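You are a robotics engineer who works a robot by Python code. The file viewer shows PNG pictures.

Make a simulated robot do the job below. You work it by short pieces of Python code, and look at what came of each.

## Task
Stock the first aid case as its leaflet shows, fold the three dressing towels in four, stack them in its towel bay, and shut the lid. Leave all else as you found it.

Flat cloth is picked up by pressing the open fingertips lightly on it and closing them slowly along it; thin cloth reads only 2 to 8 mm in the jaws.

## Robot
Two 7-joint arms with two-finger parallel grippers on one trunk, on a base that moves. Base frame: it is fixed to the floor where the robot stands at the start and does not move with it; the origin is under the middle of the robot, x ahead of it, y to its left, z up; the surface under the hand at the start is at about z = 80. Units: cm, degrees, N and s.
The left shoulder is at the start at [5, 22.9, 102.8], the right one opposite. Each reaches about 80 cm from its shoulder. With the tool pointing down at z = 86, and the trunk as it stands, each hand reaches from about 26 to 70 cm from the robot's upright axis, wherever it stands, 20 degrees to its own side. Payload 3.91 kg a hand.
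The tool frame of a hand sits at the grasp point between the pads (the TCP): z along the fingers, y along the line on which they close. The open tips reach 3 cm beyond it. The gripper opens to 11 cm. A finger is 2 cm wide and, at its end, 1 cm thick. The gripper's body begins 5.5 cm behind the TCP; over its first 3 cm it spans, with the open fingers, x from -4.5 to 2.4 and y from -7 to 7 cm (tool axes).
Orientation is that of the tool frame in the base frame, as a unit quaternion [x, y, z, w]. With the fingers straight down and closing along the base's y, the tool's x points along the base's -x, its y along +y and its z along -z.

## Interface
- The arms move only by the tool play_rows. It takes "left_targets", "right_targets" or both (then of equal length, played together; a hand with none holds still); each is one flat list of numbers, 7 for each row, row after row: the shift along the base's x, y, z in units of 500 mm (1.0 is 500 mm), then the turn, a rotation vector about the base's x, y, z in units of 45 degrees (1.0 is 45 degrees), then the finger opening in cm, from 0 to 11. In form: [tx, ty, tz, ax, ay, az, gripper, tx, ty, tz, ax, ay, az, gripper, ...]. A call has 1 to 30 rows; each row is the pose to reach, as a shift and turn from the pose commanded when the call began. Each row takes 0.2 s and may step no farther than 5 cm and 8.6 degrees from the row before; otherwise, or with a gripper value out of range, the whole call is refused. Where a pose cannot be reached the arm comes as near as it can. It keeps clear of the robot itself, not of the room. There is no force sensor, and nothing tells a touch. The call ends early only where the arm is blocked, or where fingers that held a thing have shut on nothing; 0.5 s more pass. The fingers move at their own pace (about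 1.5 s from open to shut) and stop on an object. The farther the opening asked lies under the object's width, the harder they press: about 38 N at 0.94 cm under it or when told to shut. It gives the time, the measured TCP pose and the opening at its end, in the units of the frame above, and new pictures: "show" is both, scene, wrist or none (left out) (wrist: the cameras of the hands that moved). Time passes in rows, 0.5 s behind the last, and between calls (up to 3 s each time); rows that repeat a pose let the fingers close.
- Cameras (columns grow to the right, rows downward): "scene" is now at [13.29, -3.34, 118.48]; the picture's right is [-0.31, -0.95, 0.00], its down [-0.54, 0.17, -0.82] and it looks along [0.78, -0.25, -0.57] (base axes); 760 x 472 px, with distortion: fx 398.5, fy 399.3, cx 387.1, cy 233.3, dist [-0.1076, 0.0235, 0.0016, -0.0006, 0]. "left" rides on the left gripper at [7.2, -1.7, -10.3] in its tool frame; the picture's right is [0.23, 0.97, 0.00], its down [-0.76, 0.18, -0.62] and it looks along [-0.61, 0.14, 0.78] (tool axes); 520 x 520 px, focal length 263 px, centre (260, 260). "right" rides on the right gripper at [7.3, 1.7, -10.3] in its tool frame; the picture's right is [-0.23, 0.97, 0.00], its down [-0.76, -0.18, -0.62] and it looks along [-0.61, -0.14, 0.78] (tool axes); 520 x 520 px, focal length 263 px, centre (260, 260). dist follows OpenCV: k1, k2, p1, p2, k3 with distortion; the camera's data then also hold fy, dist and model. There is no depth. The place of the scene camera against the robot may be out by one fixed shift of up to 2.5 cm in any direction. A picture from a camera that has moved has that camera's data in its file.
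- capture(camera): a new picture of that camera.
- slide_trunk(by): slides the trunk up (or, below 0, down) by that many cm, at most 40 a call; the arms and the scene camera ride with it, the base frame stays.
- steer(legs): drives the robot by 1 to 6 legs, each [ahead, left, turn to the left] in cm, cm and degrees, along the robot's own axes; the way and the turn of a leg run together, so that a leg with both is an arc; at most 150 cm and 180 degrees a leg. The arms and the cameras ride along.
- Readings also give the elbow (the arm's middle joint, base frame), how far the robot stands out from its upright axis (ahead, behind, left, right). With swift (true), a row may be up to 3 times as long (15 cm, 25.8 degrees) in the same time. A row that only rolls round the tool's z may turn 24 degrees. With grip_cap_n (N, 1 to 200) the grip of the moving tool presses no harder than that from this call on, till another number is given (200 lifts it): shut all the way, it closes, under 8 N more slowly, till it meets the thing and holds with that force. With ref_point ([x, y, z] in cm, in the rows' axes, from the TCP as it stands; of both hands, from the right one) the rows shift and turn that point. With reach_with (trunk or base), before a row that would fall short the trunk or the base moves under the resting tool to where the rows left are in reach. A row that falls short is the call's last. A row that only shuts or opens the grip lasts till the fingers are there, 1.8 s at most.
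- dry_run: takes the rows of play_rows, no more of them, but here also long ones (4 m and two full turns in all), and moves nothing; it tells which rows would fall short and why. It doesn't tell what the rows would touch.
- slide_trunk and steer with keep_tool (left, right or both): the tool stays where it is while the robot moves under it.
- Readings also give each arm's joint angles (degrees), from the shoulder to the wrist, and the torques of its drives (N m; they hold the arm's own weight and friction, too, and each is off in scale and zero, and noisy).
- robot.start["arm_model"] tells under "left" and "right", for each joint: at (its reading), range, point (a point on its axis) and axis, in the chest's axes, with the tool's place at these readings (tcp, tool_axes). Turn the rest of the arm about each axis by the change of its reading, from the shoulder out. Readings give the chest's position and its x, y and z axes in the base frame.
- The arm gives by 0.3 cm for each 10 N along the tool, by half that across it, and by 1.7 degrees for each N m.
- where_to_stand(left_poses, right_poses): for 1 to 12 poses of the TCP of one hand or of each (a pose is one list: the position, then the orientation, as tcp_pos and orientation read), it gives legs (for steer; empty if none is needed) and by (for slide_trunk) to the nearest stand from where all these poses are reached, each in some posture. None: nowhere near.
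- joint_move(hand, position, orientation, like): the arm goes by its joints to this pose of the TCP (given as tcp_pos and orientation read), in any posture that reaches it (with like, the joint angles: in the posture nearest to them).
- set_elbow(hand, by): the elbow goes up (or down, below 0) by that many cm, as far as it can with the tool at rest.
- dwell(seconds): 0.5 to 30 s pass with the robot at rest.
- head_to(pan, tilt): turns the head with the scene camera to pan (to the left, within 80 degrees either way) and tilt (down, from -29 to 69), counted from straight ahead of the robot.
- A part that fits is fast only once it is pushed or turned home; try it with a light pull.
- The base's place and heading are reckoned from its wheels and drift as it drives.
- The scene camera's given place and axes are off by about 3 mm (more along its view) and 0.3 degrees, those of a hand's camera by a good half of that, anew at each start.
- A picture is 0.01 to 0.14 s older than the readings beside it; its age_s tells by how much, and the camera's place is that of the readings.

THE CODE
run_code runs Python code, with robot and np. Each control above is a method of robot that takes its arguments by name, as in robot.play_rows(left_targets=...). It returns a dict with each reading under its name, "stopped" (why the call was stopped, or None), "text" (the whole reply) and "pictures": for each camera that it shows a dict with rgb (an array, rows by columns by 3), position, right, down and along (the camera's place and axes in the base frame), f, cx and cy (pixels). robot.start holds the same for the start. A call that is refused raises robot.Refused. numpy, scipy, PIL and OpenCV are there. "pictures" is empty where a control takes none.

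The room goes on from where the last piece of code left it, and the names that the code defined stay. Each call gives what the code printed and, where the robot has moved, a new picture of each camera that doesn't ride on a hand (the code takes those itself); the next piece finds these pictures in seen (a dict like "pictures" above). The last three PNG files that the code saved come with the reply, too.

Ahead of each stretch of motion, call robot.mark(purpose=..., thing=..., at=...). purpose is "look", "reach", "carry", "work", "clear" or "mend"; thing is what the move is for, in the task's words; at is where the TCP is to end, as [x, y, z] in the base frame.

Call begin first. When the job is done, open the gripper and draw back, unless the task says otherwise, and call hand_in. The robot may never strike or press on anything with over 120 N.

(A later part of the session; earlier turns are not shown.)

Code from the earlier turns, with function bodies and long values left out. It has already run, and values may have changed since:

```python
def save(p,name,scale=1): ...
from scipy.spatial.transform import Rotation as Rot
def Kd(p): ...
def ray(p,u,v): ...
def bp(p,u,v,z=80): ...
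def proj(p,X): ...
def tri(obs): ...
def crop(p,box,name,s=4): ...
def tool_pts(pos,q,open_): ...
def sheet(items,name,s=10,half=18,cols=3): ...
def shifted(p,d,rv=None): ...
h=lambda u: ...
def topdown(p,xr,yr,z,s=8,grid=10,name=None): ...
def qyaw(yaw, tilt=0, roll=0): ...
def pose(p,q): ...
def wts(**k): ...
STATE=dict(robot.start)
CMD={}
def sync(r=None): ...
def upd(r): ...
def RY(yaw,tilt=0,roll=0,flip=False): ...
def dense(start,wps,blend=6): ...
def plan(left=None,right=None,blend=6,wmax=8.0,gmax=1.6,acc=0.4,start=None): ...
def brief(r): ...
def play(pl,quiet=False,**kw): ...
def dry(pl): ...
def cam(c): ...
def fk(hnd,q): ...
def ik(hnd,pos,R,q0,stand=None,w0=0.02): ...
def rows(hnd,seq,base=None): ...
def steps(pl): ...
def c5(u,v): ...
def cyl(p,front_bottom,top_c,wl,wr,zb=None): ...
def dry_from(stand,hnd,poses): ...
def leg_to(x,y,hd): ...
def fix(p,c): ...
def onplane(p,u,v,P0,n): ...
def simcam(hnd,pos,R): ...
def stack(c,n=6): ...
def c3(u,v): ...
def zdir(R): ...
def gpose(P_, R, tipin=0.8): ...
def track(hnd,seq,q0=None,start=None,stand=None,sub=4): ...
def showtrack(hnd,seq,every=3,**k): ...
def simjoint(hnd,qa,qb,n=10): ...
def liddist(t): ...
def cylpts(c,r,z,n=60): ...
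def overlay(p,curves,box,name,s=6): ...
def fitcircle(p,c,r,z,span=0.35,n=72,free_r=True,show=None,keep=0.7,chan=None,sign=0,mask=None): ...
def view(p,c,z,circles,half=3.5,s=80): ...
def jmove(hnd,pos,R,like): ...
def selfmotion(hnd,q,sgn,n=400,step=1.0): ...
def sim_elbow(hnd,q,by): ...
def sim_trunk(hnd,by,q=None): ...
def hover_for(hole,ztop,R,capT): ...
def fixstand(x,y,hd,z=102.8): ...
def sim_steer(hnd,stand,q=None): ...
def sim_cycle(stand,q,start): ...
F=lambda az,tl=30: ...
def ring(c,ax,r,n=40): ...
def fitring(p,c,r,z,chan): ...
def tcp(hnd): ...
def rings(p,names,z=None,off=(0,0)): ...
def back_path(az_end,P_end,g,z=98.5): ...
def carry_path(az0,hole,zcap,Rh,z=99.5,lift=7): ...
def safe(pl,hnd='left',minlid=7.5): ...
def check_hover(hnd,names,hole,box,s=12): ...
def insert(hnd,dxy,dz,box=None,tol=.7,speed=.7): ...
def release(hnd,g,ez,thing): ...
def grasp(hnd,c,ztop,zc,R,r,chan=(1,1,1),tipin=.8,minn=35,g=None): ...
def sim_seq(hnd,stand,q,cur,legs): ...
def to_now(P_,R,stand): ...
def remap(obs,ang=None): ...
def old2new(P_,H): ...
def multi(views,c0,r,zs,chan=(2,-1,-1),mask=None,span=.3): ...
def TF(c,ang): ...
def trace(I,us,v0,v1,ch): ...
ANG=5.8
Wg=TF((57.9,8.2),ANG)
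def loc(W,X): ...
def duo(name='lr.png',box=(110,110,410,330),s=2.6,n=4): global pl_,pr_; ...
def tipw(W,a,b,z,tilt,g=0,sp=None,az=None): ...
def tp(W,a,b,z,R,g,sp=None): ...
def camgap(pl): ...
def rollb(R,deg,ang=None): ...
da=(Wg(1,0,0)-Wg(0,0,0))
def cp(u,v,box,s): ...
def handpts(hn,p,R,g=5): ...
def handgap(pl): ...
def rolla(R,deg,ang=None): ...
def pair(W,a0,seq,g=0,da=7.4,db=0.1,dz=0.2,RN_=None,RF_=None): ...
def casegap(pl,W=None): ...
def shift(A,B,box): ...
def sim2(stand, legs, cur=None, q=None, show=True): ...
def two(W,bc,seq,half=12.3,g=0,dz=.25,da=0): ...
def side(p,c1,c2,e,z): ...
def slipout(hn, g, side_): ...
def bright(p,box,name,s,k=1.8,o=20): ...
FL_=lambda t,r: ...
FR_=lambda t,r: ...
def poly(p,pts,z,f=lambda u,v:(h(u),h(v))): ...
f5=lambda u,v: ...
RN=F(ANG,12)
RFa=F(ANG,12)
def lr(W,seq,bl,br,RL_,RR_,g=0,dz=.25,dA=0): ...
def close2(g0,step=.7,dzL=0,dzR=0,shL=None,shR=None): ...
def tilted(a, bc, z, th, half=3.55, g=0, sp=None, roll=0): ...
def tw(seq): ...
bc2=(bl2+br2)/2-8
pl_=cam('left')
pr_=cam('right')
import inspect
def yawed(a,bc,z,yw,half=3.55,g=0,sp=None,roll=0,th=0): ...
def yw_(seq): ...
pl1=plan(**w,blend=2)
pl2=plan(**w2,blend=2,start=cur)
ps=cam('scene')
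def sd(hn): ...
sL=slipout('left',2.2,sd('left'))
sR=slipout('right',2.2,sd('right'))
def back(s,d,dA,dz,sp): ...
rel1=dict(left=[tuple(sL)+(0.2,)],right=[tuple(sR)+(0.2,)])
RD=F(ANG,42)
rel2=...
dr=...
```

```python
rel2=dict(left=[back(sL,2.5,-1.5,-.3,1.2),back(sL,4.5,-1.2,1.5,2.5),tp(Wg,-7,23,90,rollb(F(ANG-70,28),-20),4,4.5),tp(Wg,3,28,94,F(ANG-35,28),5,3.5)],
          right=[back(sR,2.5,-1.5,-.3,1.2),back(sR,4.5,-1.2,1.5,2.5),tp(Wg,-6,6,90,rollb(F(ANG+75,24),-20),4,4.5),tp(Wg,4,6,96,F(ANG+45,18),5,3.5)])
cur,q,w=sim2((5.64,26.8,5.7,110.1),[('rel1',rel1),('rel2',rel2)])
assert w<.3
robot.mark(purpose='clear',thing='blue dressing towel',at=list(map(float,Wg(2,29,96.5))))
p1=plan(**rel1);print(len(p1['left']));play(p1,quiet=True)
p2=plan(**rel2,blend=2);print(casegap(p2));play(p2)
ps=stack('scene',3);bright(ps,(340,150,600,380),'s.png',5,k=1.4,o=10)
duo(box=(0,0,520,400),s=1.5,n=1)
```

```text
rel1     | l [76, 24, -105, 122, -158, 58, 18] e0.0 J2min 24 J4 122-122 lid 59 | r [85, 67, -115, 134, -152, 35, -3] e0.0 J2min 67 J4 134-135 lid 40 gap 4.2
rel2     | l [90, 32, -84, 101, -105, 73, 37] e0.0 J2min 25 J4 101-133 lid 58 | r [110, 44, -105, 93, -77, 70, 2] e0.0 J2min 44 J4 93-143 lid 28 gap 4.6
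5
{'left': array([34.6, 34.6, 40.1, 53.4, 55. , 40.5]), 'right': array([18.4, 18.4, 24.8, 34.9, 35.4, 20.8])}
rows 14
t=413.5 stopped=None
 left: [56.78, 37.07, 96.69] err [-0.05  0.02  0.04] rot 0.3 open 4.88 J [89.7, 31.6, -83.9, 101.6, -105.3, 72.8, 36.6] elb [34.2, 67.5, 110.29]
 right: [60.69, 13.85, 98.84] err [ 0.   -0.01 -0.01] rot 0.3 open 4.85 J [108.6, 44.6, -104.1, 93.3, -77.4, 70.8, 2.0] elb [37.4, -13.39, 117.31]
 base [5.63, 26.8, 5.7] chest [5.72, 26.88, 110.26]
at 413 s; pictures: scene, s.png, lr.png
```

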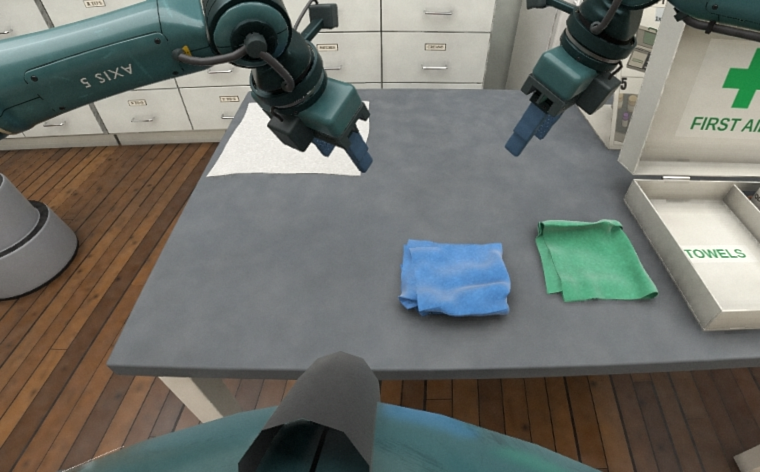

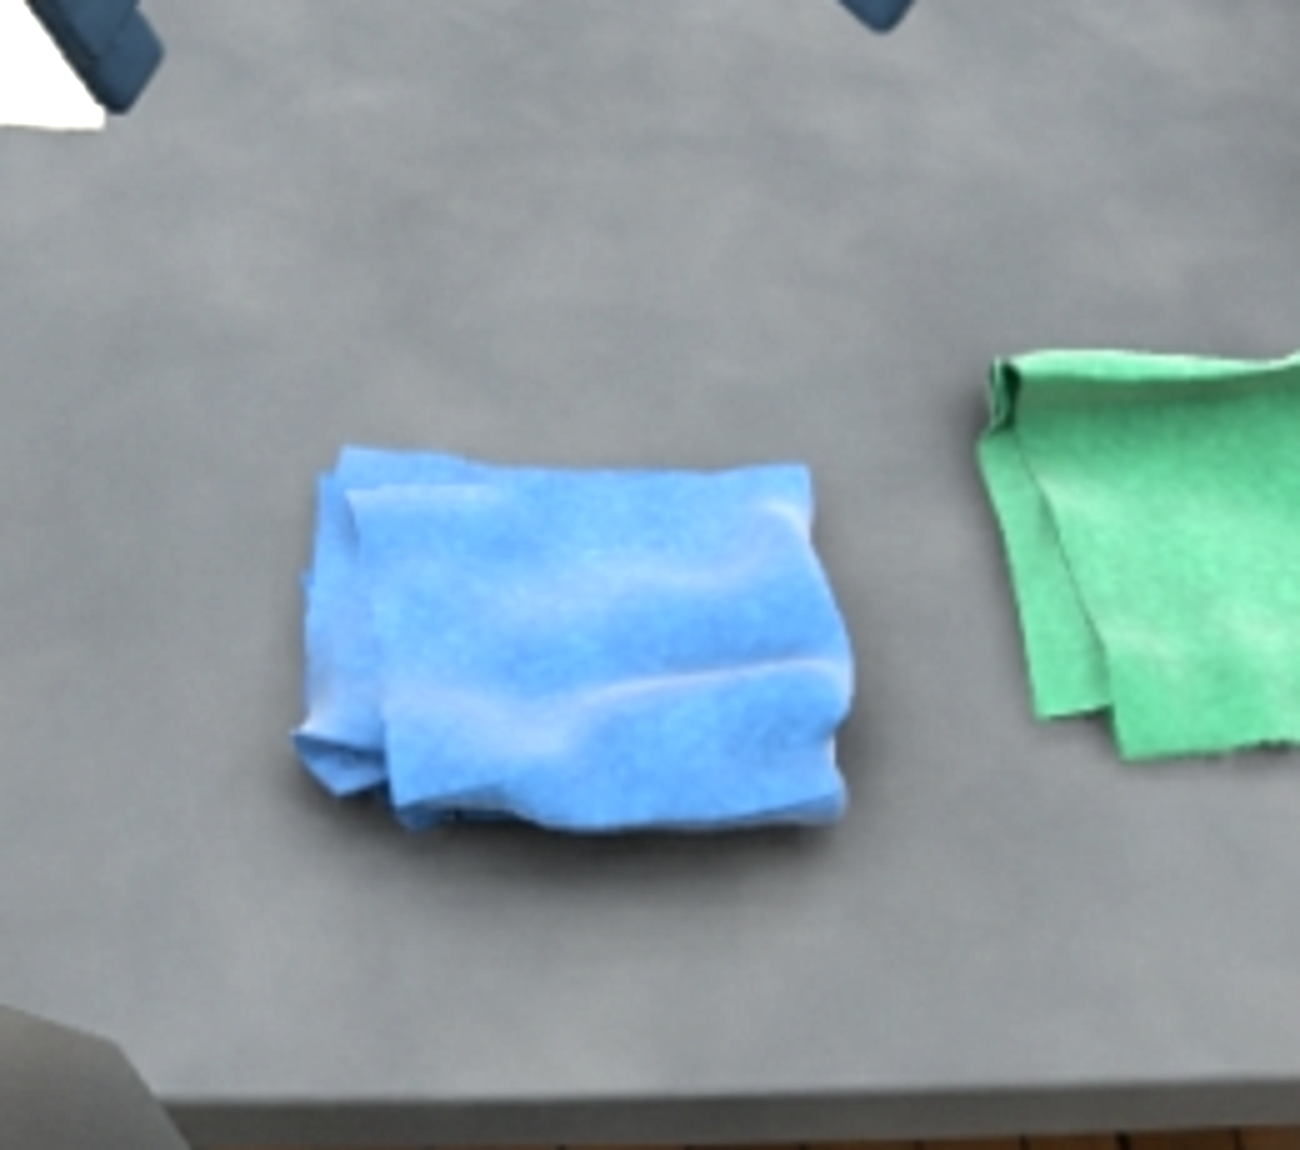

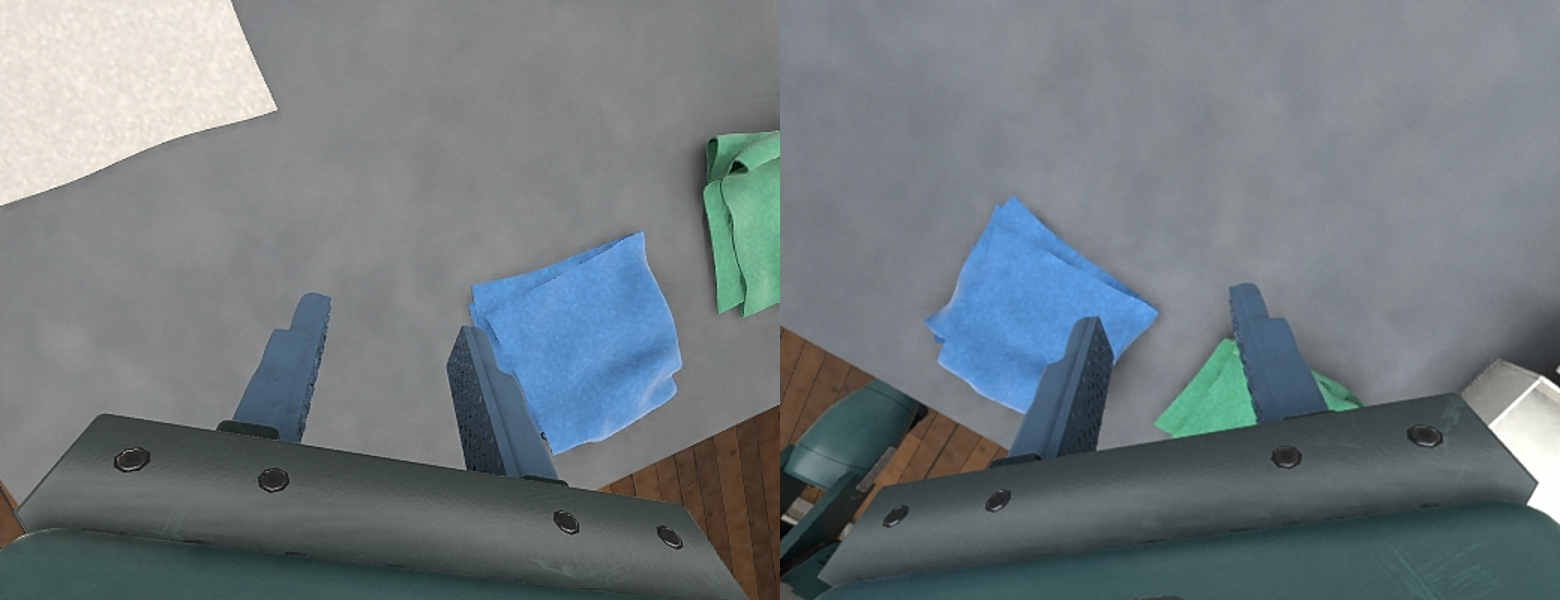

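```python
blue_s=ps;blue_l=pl_;blue_r=pr_
box=(340,150,600,380)
for nm,uv,z in [('c2',(345,447),80.3),('c1',(348,490),80.6),('c3',(320,475),80.2),('fr',(808,465),80.6),('nr',(845,820),81),('nl_outer',(405,830),80.5),('nl_inner',(293,735),82)]:
    print(nm,np.round(loc(Wg,bp(ps,box[0]+uv[0]/5,box[1]+uv[1]/5,z)),1))
for u,v in [(277,110),(140,153),(0,206)]:
    print('white',np.round(loc(Wg,bp(pl_,u/1.5,v/1.5,79.9)),1))
st=Wg(-50,39,0);standW=(st[0],st[1],5.7,110.1)
RD=F(ANG,42);R12=F(ANG,12)
legs=[('reach',dict(left=[tp(Wg,19,41.5,85,RD,5,4),tp(Wg,20.8,41.5,80.4,RD,5,1)])),
 ('drag',dict(left=[tp(Wg,5,41,80.2,F(ANG,30),5,2.5),tp(Wg,-11.5,40.5,80.0,R12,5,2.5)])),
 ('far',dict(right=[tp(Wg,12,36,88,F(ANG+10,14),5,4),tp(Wg,13,41.3,80.4,R12,5,1.5)])),
 ('lift',pair(Wg,-11.5,[(0,43,88,5,2),(0,50,95,15,3)],da=24.5)),
 ('lay',pair(Wg,-11.5,[(0,46,92,20,2),(0,38,87,24,2),(0,31,83,26,2),(0,28,81.4,26,2)],da=24.5))]
cur,q,w=sim2(standW,legs)
legs[3:]=[('lift',pair(Wg,-11.5,[(0,38,88,-5,2),(0,29,95,-15,3)],da=24.5)),
 ('lay',pair(Wg,-11.5,[(0,34,92,-22,2),(0,42,87,-30,2),(0,49,83,-35,2),(0,52,81.4,-38,2)],da=24.5))]
cur,q,w=sim2(standW,legs)
```

```text
c2 [ 2.1 19.6 80.3]
c1 [ 0.  19.6 80.6]
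c3 [ 1.  20.3 80.2]
fr [ 1.1  5.9 80.6]
nr [-11.6   7.5  81. ]
nl_outer [-11.4  18.5  80.5]
nl_inner [-9.6 21.3 82. ]
white [17.9 27.9 79.9]
white [18.7 37.  79.9]
white [19.1 46.4 79.9]
reach    | l [76, 5, -92, 52, -137, 55, 64] e0.0 J2min 5 J4 52-99 lid 62
drag     | l [73, 20, -90, 113, -119, 92, 93] e0.0 J2min 6 J4 56-113 lid 62
far      | r [88, -10, -111, 33, -82, 68, 44] e0.0 J2min -10 J4 33-92 lid 40
lift     | l [90, 27, -79, 119, -97, 115, 88] e0.0 J2min 20 J4 114-119 lid 68 | r [98, -19, -99, 19, -72, 75, 38] e0.0 J2min -19 J4 19-37 lid 52 gap 9.9
lay      | l [80, -22, -98, 68, -109, 108, 87] e0.0 J2min -22 J4 68-118 lid 49 | r [85, 27, -99, 62, -72, 54, 31] e0.0 J2min -14 J4 26-62 lid 36 gap 9.9
reach    | l [76, 5, -92, 52, -137, 55, 64] e0.0 J2min 5 J4 52-99 lid 62
drag     | l [73, 20, -90, 113, -119, 92, 93] e0.0 J2min 6 J4 56-113 lid 62
far      | r [88, -10, -111, 33, -82, 68, 44] e0.0 J2min -10 J4 33-92 lid 40
lift     | l [83, 6, -73, 105, -106, 94, 97] e0.0 J2min 6 J4 105-115 lid 64 | r [106, 4, -113, 50, -82, 85, 42] e0.0 J2min -9 J4 34-50 lid 49 gap 9.9
lay      | l [50, 66, -69, 126, -101, 47, 57] e0.0 J2min 8 J4 107-129 lid 65 | r [77, -22, -78, 15, -140, 94, 51] e19.6 J2min -22 J4 15-49 lid 49 gap 9.9
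at 413 s; pictures: none, as the robot has not moved
```

```python
print([ (j['range']) for j in robot.start['arm_model']['right']['joints']] if 'joints' in robot.start['arm_model']['right'] else robot.start['arm_model']['right'])
st=Wg(-47,39.5,0);standW=(st[0],st[1],5.7,110.1)
RLb=F(ANG-90,24);RRo=F(ANG-90,-6)
legs=[('reach',dict(left=[tp(Wg,19,41.5,85,RD,5,4),tp(Wg,20.8,41.5,80.4,RD,5,1)])),
 ('drag',dict(left=[tp(Wg,5,41.2,80.2,F(ANG,30),5,2.5),tp(Wg,-11.5,41,80.0,R12,5,2.5)])),
 ('far',dict(right=[tp(Wg,12,36,88,F(ANG+10,14),5,4),tp(Wg,13,41.3,80.4,R12,5,1.5)])),
 ('lift',pair(Wg,-11.5,[(0,43,88,5,2),(0,51,94.5,15,3)],da=24.5)),
 ('lay',pair(Wg,-11.5,[(0,47,92,20,2),(0,39,87,24,2),(0,32,83,26,2),(0,29,81.4,26,2)],da=24.5)),
 ('up',pair(Wg,-11.5,[(0,26.5,85,22,2)],da=24.5,g=2.5)),
 ('to2',dict(left=[tp(Wg,-7,38,90,F(ANG-45,18),6,4),tp(Wg,0.5,39.5,85,RLb,8,3),tp(Wg,0.5,39.2,80.4,RLb,8,1)],right=[tp(Wg,8,25,90,F(ANG-45,3),6,4),tp(Wg,0.5,29,85,RRo,8,3),tp(Wg,0.5,29.3,80.4,RRo,8,1)])),
 ('lift2',lr(Wg,[(0.5,0,100,0,3)],39.2,29.3,RLb,RRo))]
curW,qW,w=sim2(standW,legs)
def moved(cur,s0,s1):
    Rd=Rot.from_euler('z',s1[2]-s0[2],degrees=True)
    return {hn:[Rd.apply(cur[hn][0]-[s0[0],s0[1],0])+[s1[0],s1[1],s1[3]-s0[3]],Rd*cur[hn][1],cur[hn][2]] for hn in cur}
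for sa,sb in [(-47,-22),(-47,-28),(-52,-22),(-52,-28),(-52,-16)]:
    st=Wg(sa,sb,0);sB=(st[0],st[1],5.7,110.1);print(sa,sb)
    cB=moved(curW,standW,sB)
    lay=lr(Wg,[(9,0,96,-18,3),(7,0,92,-20,2),(-1,0,86.7,-22,2),(-7,0,82.8,-24,1.5),(-9,0,81.6,-24,1)],-23.3,-33.2,RLb,RRo)
    c2,q2,w=sim2(sB,[('bay',lay)],cur=cB,q=qW)
    print(casegap(plan(**lay,start=cB,blend=2)))
```

```text
{'at': [-22.73, 137.49, 38.82, 102.76, -46.56, 86.2, -142.9], 'range': [[-66.0, 170.0], [-23.0, 147.0], [-147.0, 147.0], [2.0, 144.0], [-164.0, 164.0], [-115.0, 115.0], [-172.0, 172.0]], 'point': [[5.0, -16.46, 0.0], [5.0, -22.9, 0.0], [7.65, -29.18, 6.32], [15.59, -42.92, 21.26], [24.2, -38.28, 22.02], [40.47, -26.04, 20.74], [40.47, -26.01, 15.24]], 'axis': [[0.0, -1.0, 0.0], [-0.9224, 0.0, 0.3863], [0.2848, -0.6757, 0.6799], [-0.3748, 0.5743, 0.7278], [0.7976, 0.5999, -0.0626], [-0.6009, 0.7993, 0.0046], [0.0001, 0.0059, -1.0]], 'slides': [False, False, False, False, False, False, False], 'tcp': [40.47, -25.93, 1.74], 'tool_axes': [[-1.0, 0.0028, -0.0001], [0.0028, 1.0, 0.0059], [0.0001, 0.0059, -1.0]]}
reach    | l [76, 8, -93, 63, -140, 60, 71] e0.0 J2min 8 J4 63-100 lid 62
drag     | l [72, 20, -90, 118, -120, 94, 98] e0.0 J2min 10 J4 67-118 lid 62
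far      | r [91, -3, -112, 51, -85, 66, 55] e0.0 J2min -3 J4 51-92 lid 38
lift     | l [91, 28, -80, 126, -94, 114, 94] e0.0 J2min 19 J4 119-126 lid 68 | r [100, -10, -100, 42, -75, 71, 52] e0.0 J2min -10 J4 42-54 lid 48 gap 9.9
lay      | l [81, -21, -100, 75, -106, 109, 94] e0.0 J2min -21 J4 75-125 lid 50 | r [86, 32, -100, 73, -76, 51, 38] e0.0 J2min -7 J4 45-73 lid 36 gap 9.9
up       | l [81, -23, -92, 73, -108, 112, 93] e0.0 J2min -23 J4 73-75 lid 50 | r [91, 34, -101, 75, -77, 57, 39] e0.0 J2min 32 J4 74-75 lid 35 gap 9.9
to2      | l [71, 26, -82, 90, -95, 68, -29] e0.0 J2min -19 J4 79-114 lid 51 | r [98, 29, -116, 94, -80, 63, 151] e0.0 J2min 25 J4 77-95 lid 36 gap 4.2
lift2    | l [90, 24, -72, 90, -81, 86, -23] e0.0 J2min 24 J4 90-93 lid 69 | r [117, 30, -105, 92, -64, 84, 148] e0.0 J2min 29 J4 92-96 lid 39 gap 4.1
-47 -22
bay      | l [69, 32, -91, 127, -137, 69, 4] e0.0 J2min 23 J4 87-127 lid 17 | r [56, 44, -75, 135, -137, 92, 172] e0.0 J2min 30 J4 91-135 lid 17 gap 4.1
{'left': array([ 1.4,  0.9,  8.5, 13. , 14.3,  4.9]), 'right': array([11.7,  1. ,  8.9,  2.6,  2.5,  5.3])}
-47 -28
bay      | l [65, 45, -87, 132, -135, 65, -4] e0.0 J2min 25 J4 90-132 lid 17 | r [51, 29, -71, 129, -143, 101, 172] e0.0 J2min 22 J4 88-129 lid 17 gap 4.1
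{'left': array([ 1.4,  0.9,  8.4, 13. , 14.3,  4.8]), 'right': array([11.7,  1. ,  8.9,  2.6,  2.5,  5.3])}
-52 -22
bay      | l [70, 32, -89, 118, -132, 64, -4] e0.0 J2min 18 J4 73-118 lid 17 | r [71, 43, -87, 125, -130, 80, 172] e0.0 J2min 26 J4 78-125 lid 17 gap 4.1
{'left': array([ 1.4,  0.9,  8.4, 13. , 14.3,  5. ]), 'right': array([11.7,  1. ,  8.9,  2.6,  2.5,  5.5])}
-52 -28
bay      | l [67, 43, -85, 123, -129, 62, -12] e0.0 J2min 25 J4 77-123 lid 17 | r [62, 30, -77, 120, -135, 91, 172] e0.0 J2min 17 J4 73-120 lid 17 gap 4.1
{'left': array([ 1.4,  0.9,  8.4, 13. , 14.3,  5. ]), 'right': array([11.7,  1. ,  8.9,  2.6,  2.5,  5.4])}
-52 -16
bay      | l [73, 20, -92, 111, -132, 65, 2] e0.0 J2min 8 J4 66-111 lid 17 | r [91, 54, -109, 128, -125, 65, 172] e0.0 J2min 31 J4 81-128 lid 17 gap 4.1
{'left': array([ 1.4,  0.9,  8.5, 13. , 14.3,  4.8]), 'right': array([11.7,  1. ,  8.9,  2.6,  2.5,  5.3])}
at 413 s; pictures: none, as the robot has not moved
```

```python
lg=leg_to(standW[0],standW[1],5.7);print(lg)
robot.mark(purpose='reach',thing='white dressing towel',at=list(map(float,Wg(19,41.5,83))))
r=robot.steer(legs=[lg]);upd(r);sync(r);brief(r)
pl=plan(left=[tp(Wg,18.5,41.5,86,RD,5,4)])
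print(dry(pl));play(pl)
ps=stack('scene',2);pl_=stack('left',2);save(pl_,'l.png',2)
```

```text
[3.095338411264108, 15.718432484498823, 0.0]
t=415.7 stopped=None
 left: [58.17, 52.96, 96.66] err [0. 0. 0.] rot 0.0 open 4.88 J [89.7, 31.6, -84.0, 101.7, -105.4, 72.7, 36.6] elb [35.5, 83.31, 110.31]
 right: [62.15, 29.75, 98.83] err [0. 0. 0.] rot 0.0 open 4.85 J [108.6, 44.7, -104.1, 93.5, -77.5, 70.7, 2.0] elb [38.89, 2.49, 117.3]
 base [7.17, 42.74, 6.0] chest [7.19, 42.7, 110.26]
every row is in reach
rows 6
t=417.4 stopped=None
 left: [70.16, 51.16, 88.21] err [ 0.05  0.01 -0.02] rot 0.2 open 4.88 J [80.5, 12.1, -90.5, 74.3, -138.0, 68.3, 72.2] elb [39.41, 73.69, 105.2]
 right: [62.16, 29.76, 98.82] err [ 0.01  0.01 -0.01] rot 0.0 open 4.85 J [108.6, 44.7, -104.1, 93.5, -77.6, 70.7, 2.0] elb [38.89, 2.49, 117.3]
 base [7.18, 42.77, 6.0] chest [7.19, 42.71, 110.26]
at 417 s; pictures: scene, l.png
```

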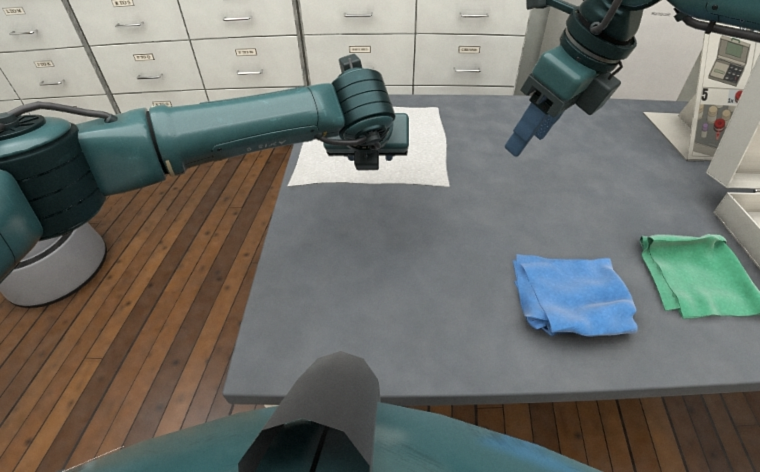

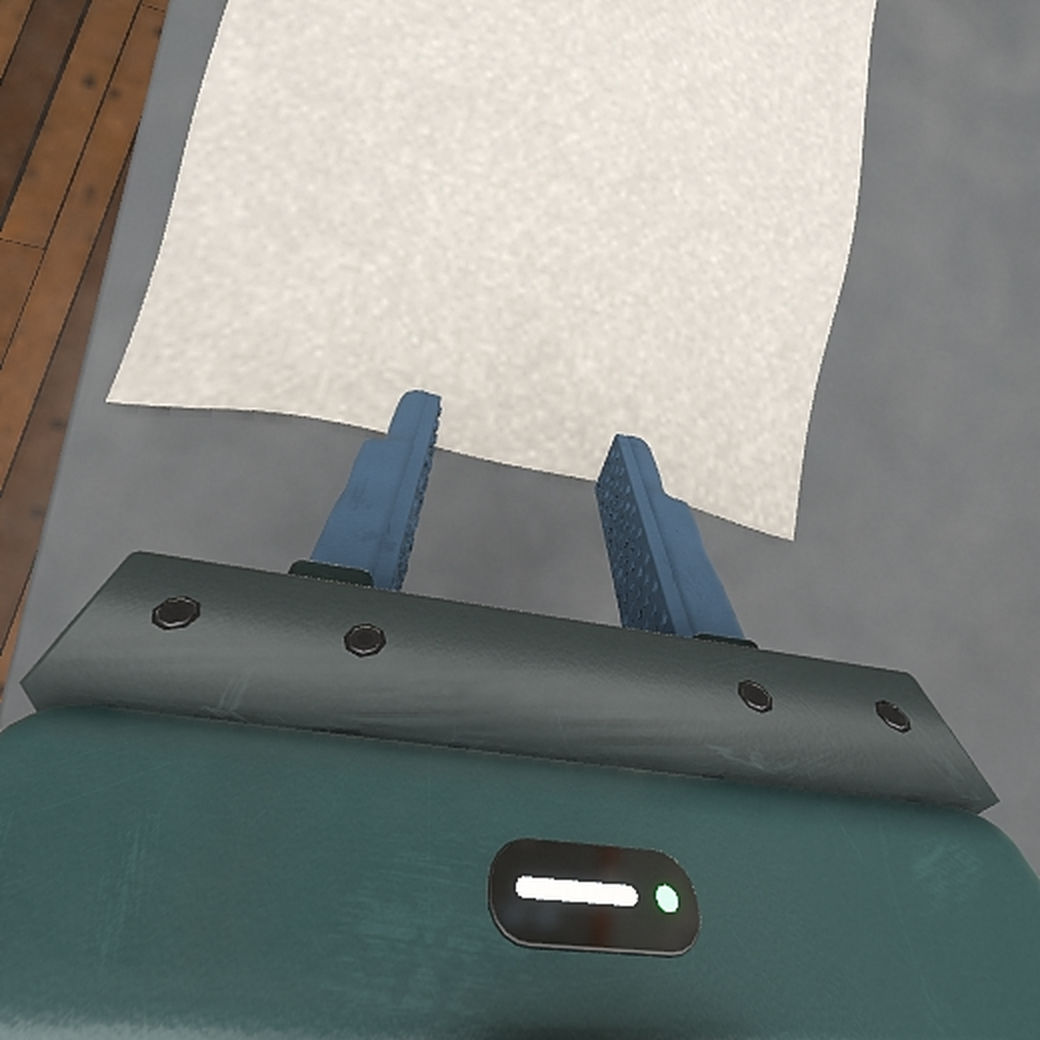

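```python
for u,v in [(106,402),(795,541),(445,448),(520,468),(858,200),(222,20),(873,5)]:
    print('white',np.round(loc(Wg,bp(pl_,u/2,v/2,79.9)),1))
for uv in [(288,185.8),(449.8,186),(439,107.3)]:
    print(np.round(loc(Wg,bp(ps,*uv,79.9)),1))
blue_s2=ps
bright(ps,(495,235,655,350),'s.png',8,k=1.6,o=10)
```

```text
white [18.4 55.9 79.9]
white [18.2 28.1 79.9]
white [19.2 43.7 79.9]
white [19.  40.6 79.9]
white [34.3 27.3 79.9]
white [33.8 55.  79.9]
white [44.  27.9 79.9]
[18.4 55.9 79.9]
[18.4 27.6 79.9]
[47.2 26.9 79.9]
at 417 s; pictures: s.png
```

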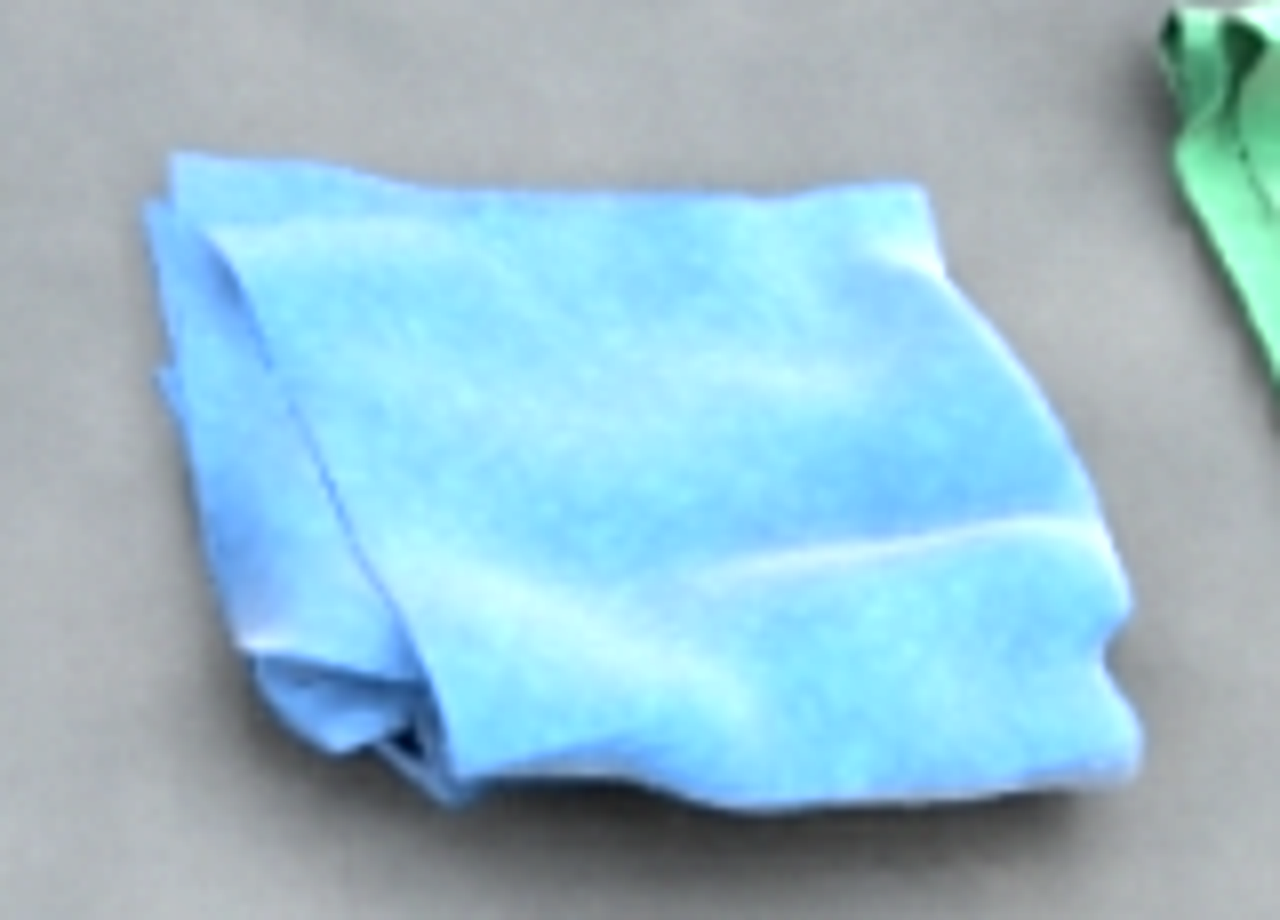

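```python
robot.mark(purpose='reach',thing='white dressing towel',at=list(map(float,gpose(Wg(20.9,42,80.4),RD,0))))
pl=plan(left=[tp(Wg,20.7,42,82,RD,5,2),tp(Wg,20.9,42,80.3,RD,5,.6)],blend=1)
play(pl)
pl_=cam('left');save(pl_,'l.png',2)
```

```text
rows 7
t=419.0 stopped=None
 left: [72.41, 51.9, 82.69] err [-0.04  0.01  0.16] rot 0.2 open 4.88 J [75.5, 8.6, -92.1, 63.2, -140.9, 59.8, 70.2] elb [39.31, 71.8, 102.51]
 right: [62.13, 29.76, 98.85] err [-0.02  0.01  0.02] rot 0.0 open 4.85 J [108.6, 44.7, -104.1, 93.5, -77.5, 70.7, 2.0] elb [38.89, 2.49, 117.3]
 base [7.18, 42.77, 6.0] chest [7.16, 42.71, 110.27]
at 419 s; pictures: scene, l.png
```

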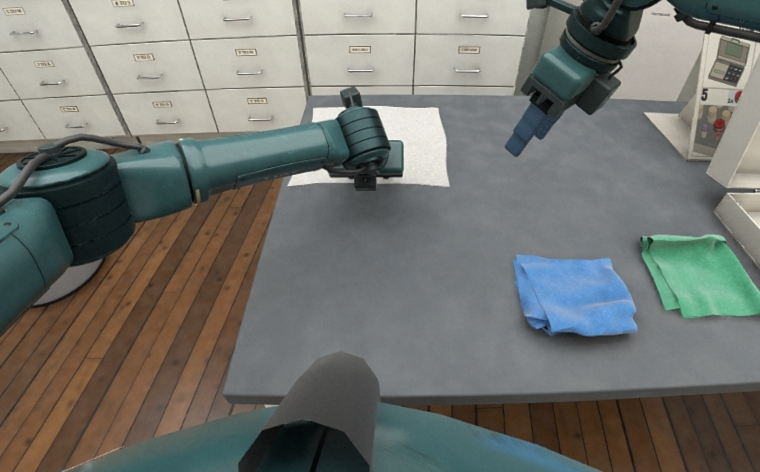

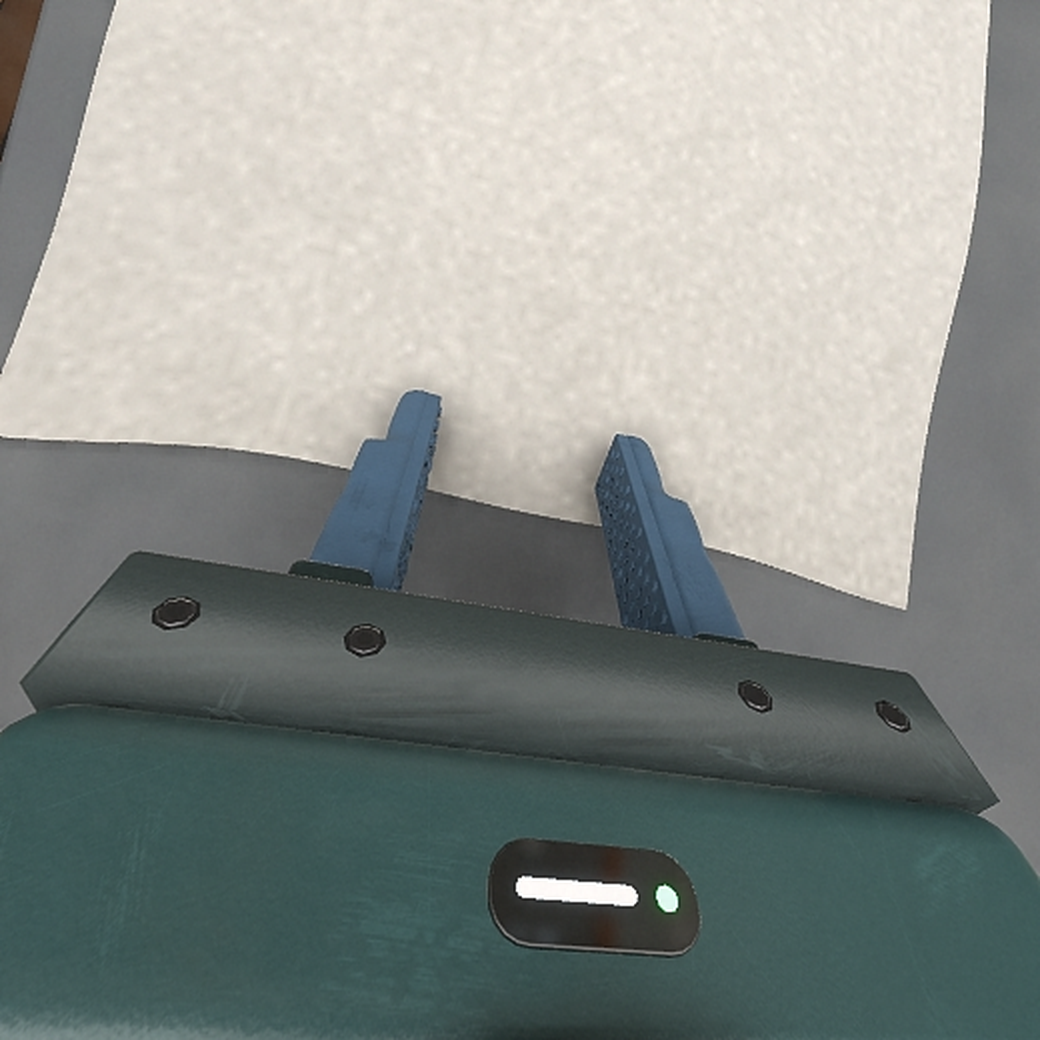

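```python
robot.mark(purpose='work',thing='white dressing towel',at=list(map(float,gpose(Wg(-11.5,41,79.7),R12,0))))
pl=plan(left=[tp(Wg,20.2,42,80.18,RD,5,1.),tp(Wg,8,41.5,80.05,F(ANG,34),5,2.2)],blend=1)
play(pl)
pl_=cam('left');save(pl_,'l.png',1.5)
```

```text
rows 8
t=420.9 stopped=None
 left: [60.09, 50.1, 82.78] err [ 0.09 -0.03  0.24] rot 0.8 open 4.88 J [74.9, 17.8, -93.1, 93.6, -139.5, 77.0, 83.1] elb [37.89, 76.59, 102.41]
 right: [62.12, 29.75, 98.84] err [-0.03  0.    0.01] rot 0.1 open 4.85 J [108.6, 44.7, -104.1, 93.5, -77.6, 70.6, 2.0] elb [38.89, 2.49, 117.3]
 base [7.18, 42.77, 6.0] chest [7.15, 42.71, 110.31]
at 421 s; pictures: scene, l.png
```

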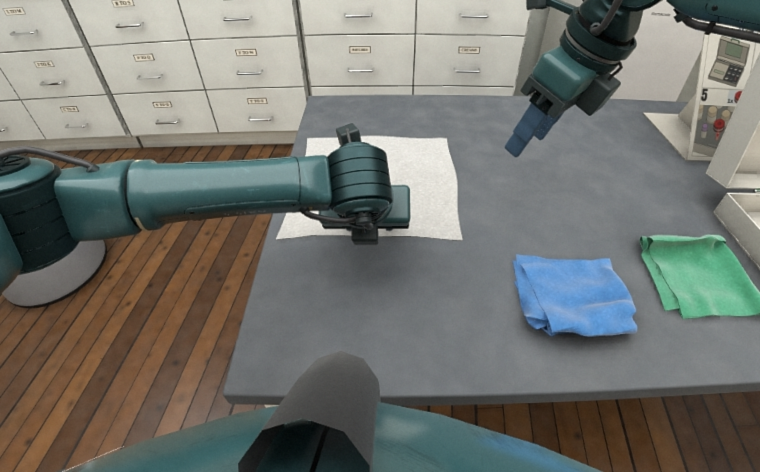

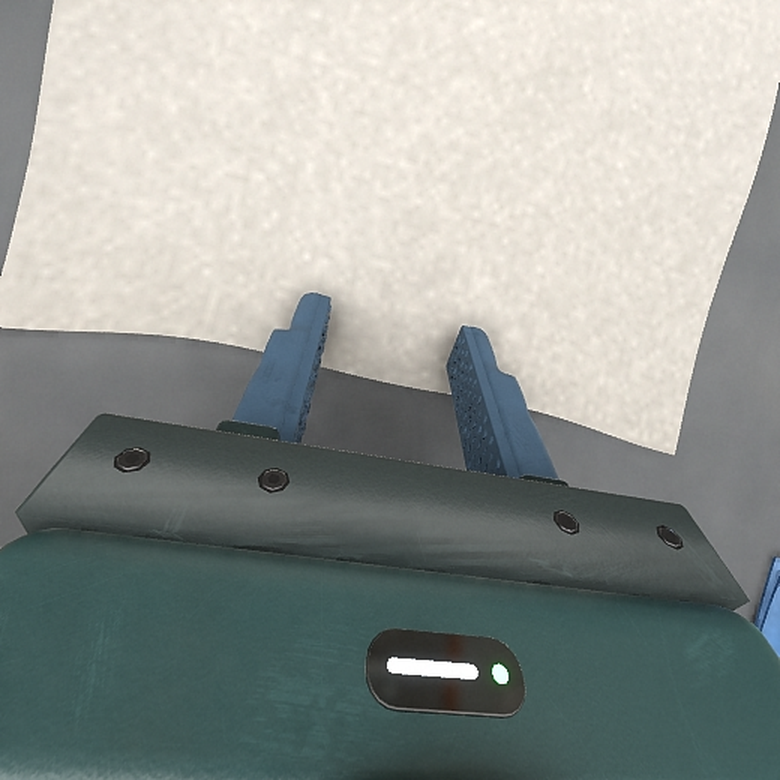

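```python
pl=plan(left=[tp(Wg,-2,41.2,79.85,F(ANG,23),5,2.2),tp(Wg,-11.5,41,79.62,R12,5,2.2)],
        right=[tp(Wg,11,26,93,F(ANG+22,15),5,4),tp(Wg,12.3,39.5,86,R12,5,4)],blend=3)
print(handgap(pl),dry(pl));assert handgap(pl).min()>4
play(pl)
ps=cam('scene');duo(box=(0,0,520,420),s=1.5,n=1)
```

```text
[12.  12.1 12.3 12.9 12.3  9.9  8.5  9.   9.2 10. ] every row is in reach
rows 10
t=423.5 stopped=None
 left: [41.77, 47.73, 82.97] err [ 0.07 -0.03  0.42] rot 0.6 open 4.88 J [71.0, 19.6, -89.6, 118.4, -121.1, 94.8, 97.1] elb [37.0, 77.39, 100.39]
 right: [65.43, 48.67, 88.92] err [-0.09 -0.01 -0.01] rot 0.3 open 4.85 J [97.4, 3.2, -109.6, 60.3, -83.9, 70.8, 56.8] elb [45.2, 23.81, 113.5]
 base [7.18, 42.77, 6.0] chest [7.13, 42.73, 110.2]
at 424 s; pictures: scene, lr.png
```

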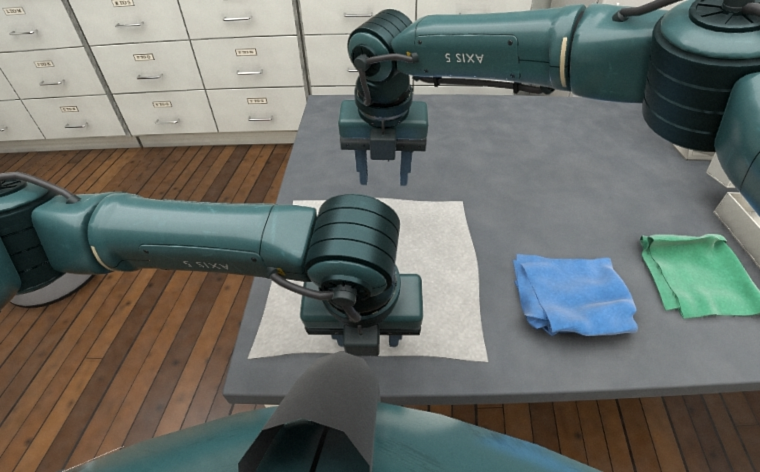

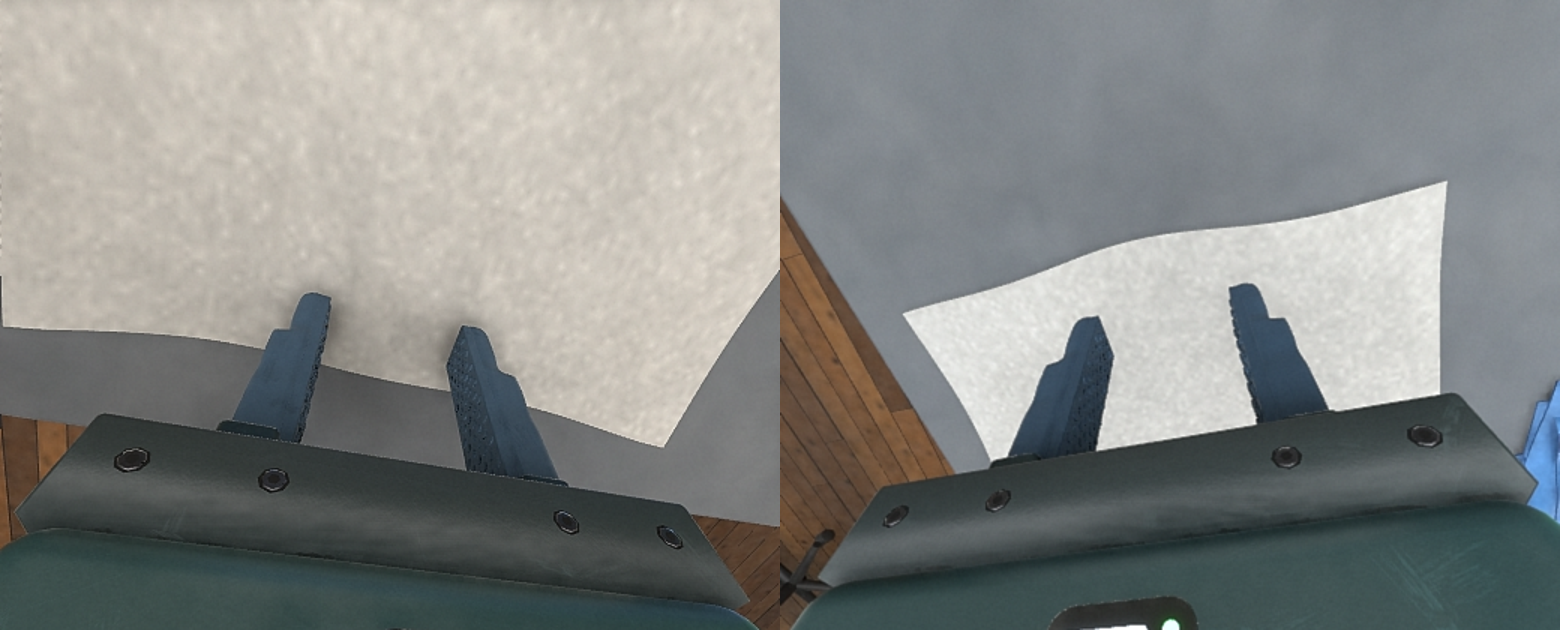

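```python
for u,v in [(903,314),(1447,181),(1130,241),(1180,232)]:
    print('far',np.round(loc(Wg,bp(pr_,(u-780)/1.5,v/1.5,80.2)),1))
for u,v in [(3,326),(664,447),(385,380)]:
    print('near',np.round(loc(Wg,bp(pl_,u/1.5,v/1.5,80.0)),1))
for uv in [(248.5,358.5),(487.5,361.5),(463,201.7),(293,200.5)]:
    print(np.round(loc(Wg,bp(ps,*uv,79.9)),1))
```

```text
far [14.1 54.2 80.2]
far [14.4 26.5 80.2]
far [15.  41.1 80.2]
far [14.9 38.6 80.2]
near [-13.9  54.7  80. ]
near [-14.1  27.3  80. ]
near [-13.3  40.7  80. ]
[-14.2  54.8  79.9]
[-14.4  26.7  79.9]
[14.2 25.9 79.9]
[14.4 54.3 79.9]
at 424 s; pictures: none, as the robot has not moved
```

```python
robot.mark(purpose='reach',thing='white dressing towel',at=list(map(float,gpose(Wg(13.1,40.35,80.1),R12,0))))
pl=plan(right=[tp(Wg,13.1,40.35,82,R12,5,2),tp(Wg,13.1,40.35,80.05,R12,5,.6)],blend=1)
play(pl)
```

```text
rows 7
t=425.2 stopped=None
 left: [41.73, 47.69, 82.98] err [ 0.03 -0.07  0.43] rot 0.5 open 4.88 J [70.9, 19.5, -89.6, 118.2, -121.0, 94.8, 97.0] elb [37.0, 77.39, 100.39]
 right: [66.26, 49.62, 83.47] err [0.03 0.02 0.49] rot 0.3 open 4.85 J [90.9, -1.0, -111.4, 52.5, -86.2, 66.7, 55.2] elb [45.12, 26.11, 109.89]
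 base [7.18, 42.77, 6.0] chest [7.08, 42.73, 110.2]
at 425 s; pictures: scene
```

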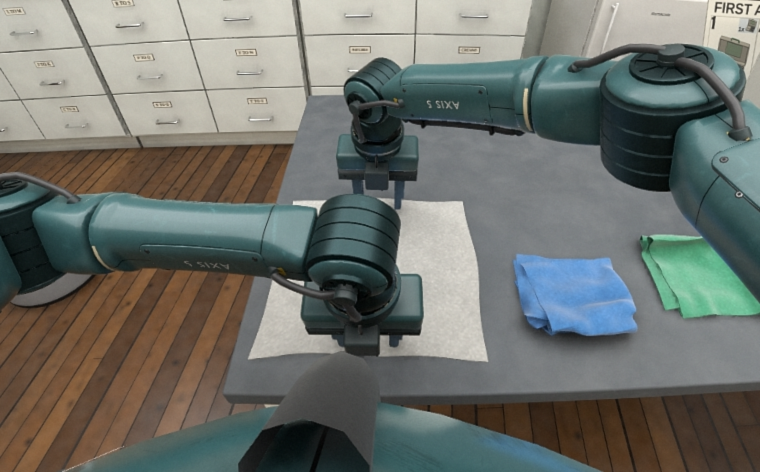

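```python
robot.mark(purpose='work',thing='white dressing towel',at=list(map(float,CMD['left'][0])))
r=close2(5,step=1.1,dzL=.06,dzR=.12)
duo(box=(60,60,460,340),s=1.9,n=1)
```

```text
STOPPED clock: 428.0
left_tcp_pos: [41.74, 47.7, 83.01]
left_orientation: [0.993, 0.049, 0.104, -0.005]
left_opening: 0.53
left_joint angles: [71.0, 19.4, -89.3, 118.1, -120.4, 94.9, 96.8]
left_joint torques: [10.73, -1.93, 6.11, 2.37, 0.02, -0.16, 0.05]
left_elbow: [37.01, 77.29, 100.39]
right_tcp_pos: [66.23, 49.68, 83.46]
right_orientation: [0.994, 0.048, 0.102, -0.006]
right_opening: 0.62
right_joint angles: [90.9, -0.9, -111.2, 52.6, -86.0, 66.8, 55.1]
right_joint torques: [14.91, 0.06, 3.66, -1.52, -0.23, -0.18, -0.11]
right_elbow: [45.09, 26.0, 109.89]
left joints allow a turn about the tool's z of: [280.0, -90.0]
right joints allow a turn about the tool's z of: [120.0, -220.0]
trunk travel left (down, up): [-32.2, 18.1]
robot x, y, heading: [7.18, 42.77, 6.0]
stands out: [67.0, 30.0, 36.0, 30.0]
chest position: [7.14, 42.74, 110.14]
chest axes: [[0.9946, 0.1038, 0.0003], [-0.1038, 0.9946, 0.0], [-0.0003, 0.0, 1.0]]
head pan, tilt: [0.1, 45.0]
stopped in row 4 (right hand): the held thing left the tool; the commanded pose is now the measured one
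Traceback (most recent call last):
  File "code198", line 2, in <module>
    r=close2(5,step=1.1,dzL=.06,dzR=.12)
  File "code169", line 6, in close2
    return play(out)
  File "code8", line 77, in play
    sync(r); raise RuntimeError('stopped')
             ^^^^^^^^^^^^^^^^^^^^^^^^^^^^^
RuntimeError: stopped
at 428 s; pictures: scene
```

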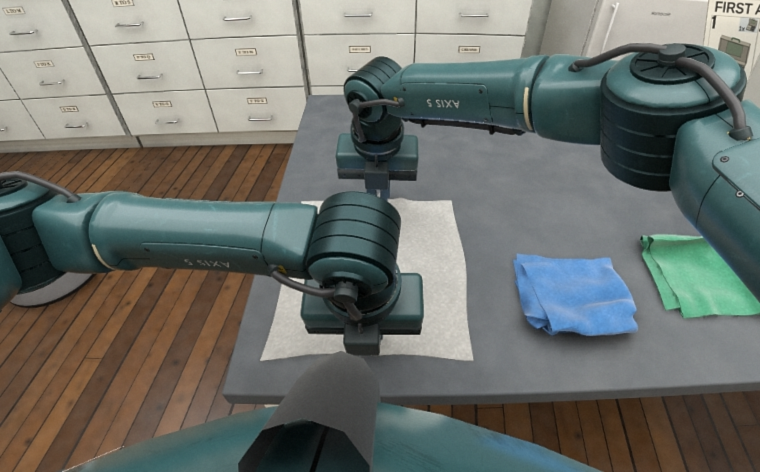

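```python
duo(box=(60,60,460,340),s=1.9,n=1);print(CMD['left'][2],CMD['right'][2],STATE['left_opening'],STATE['right_opening'])
```

```text
0 0 0.53 0.62
at 428 s; pictures: lr.png
```

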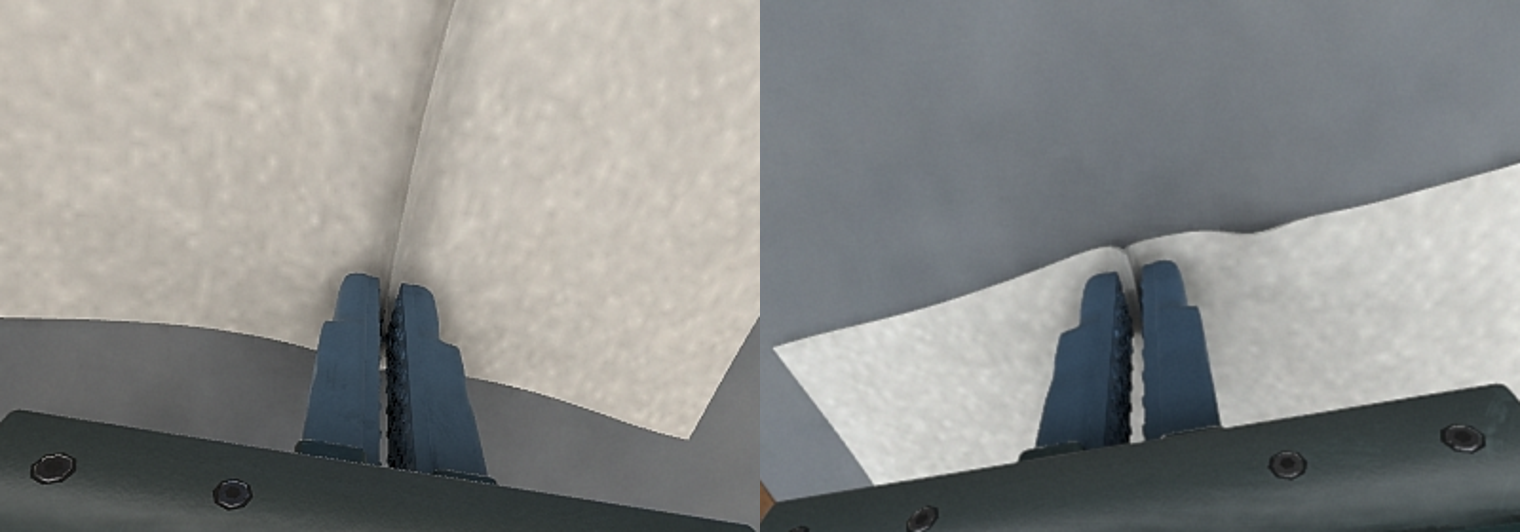

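```python
pr_=stack('right',3)
bright(pr_,(200,150,340,300),'r.png',7,k=1.3,o=20)
ps=cam('scene');bright(ps,(330,160,430,220),'s.png',10,k=1.2,o=10)
```

```text
at 428 s; pictures: r.png, s.png
```

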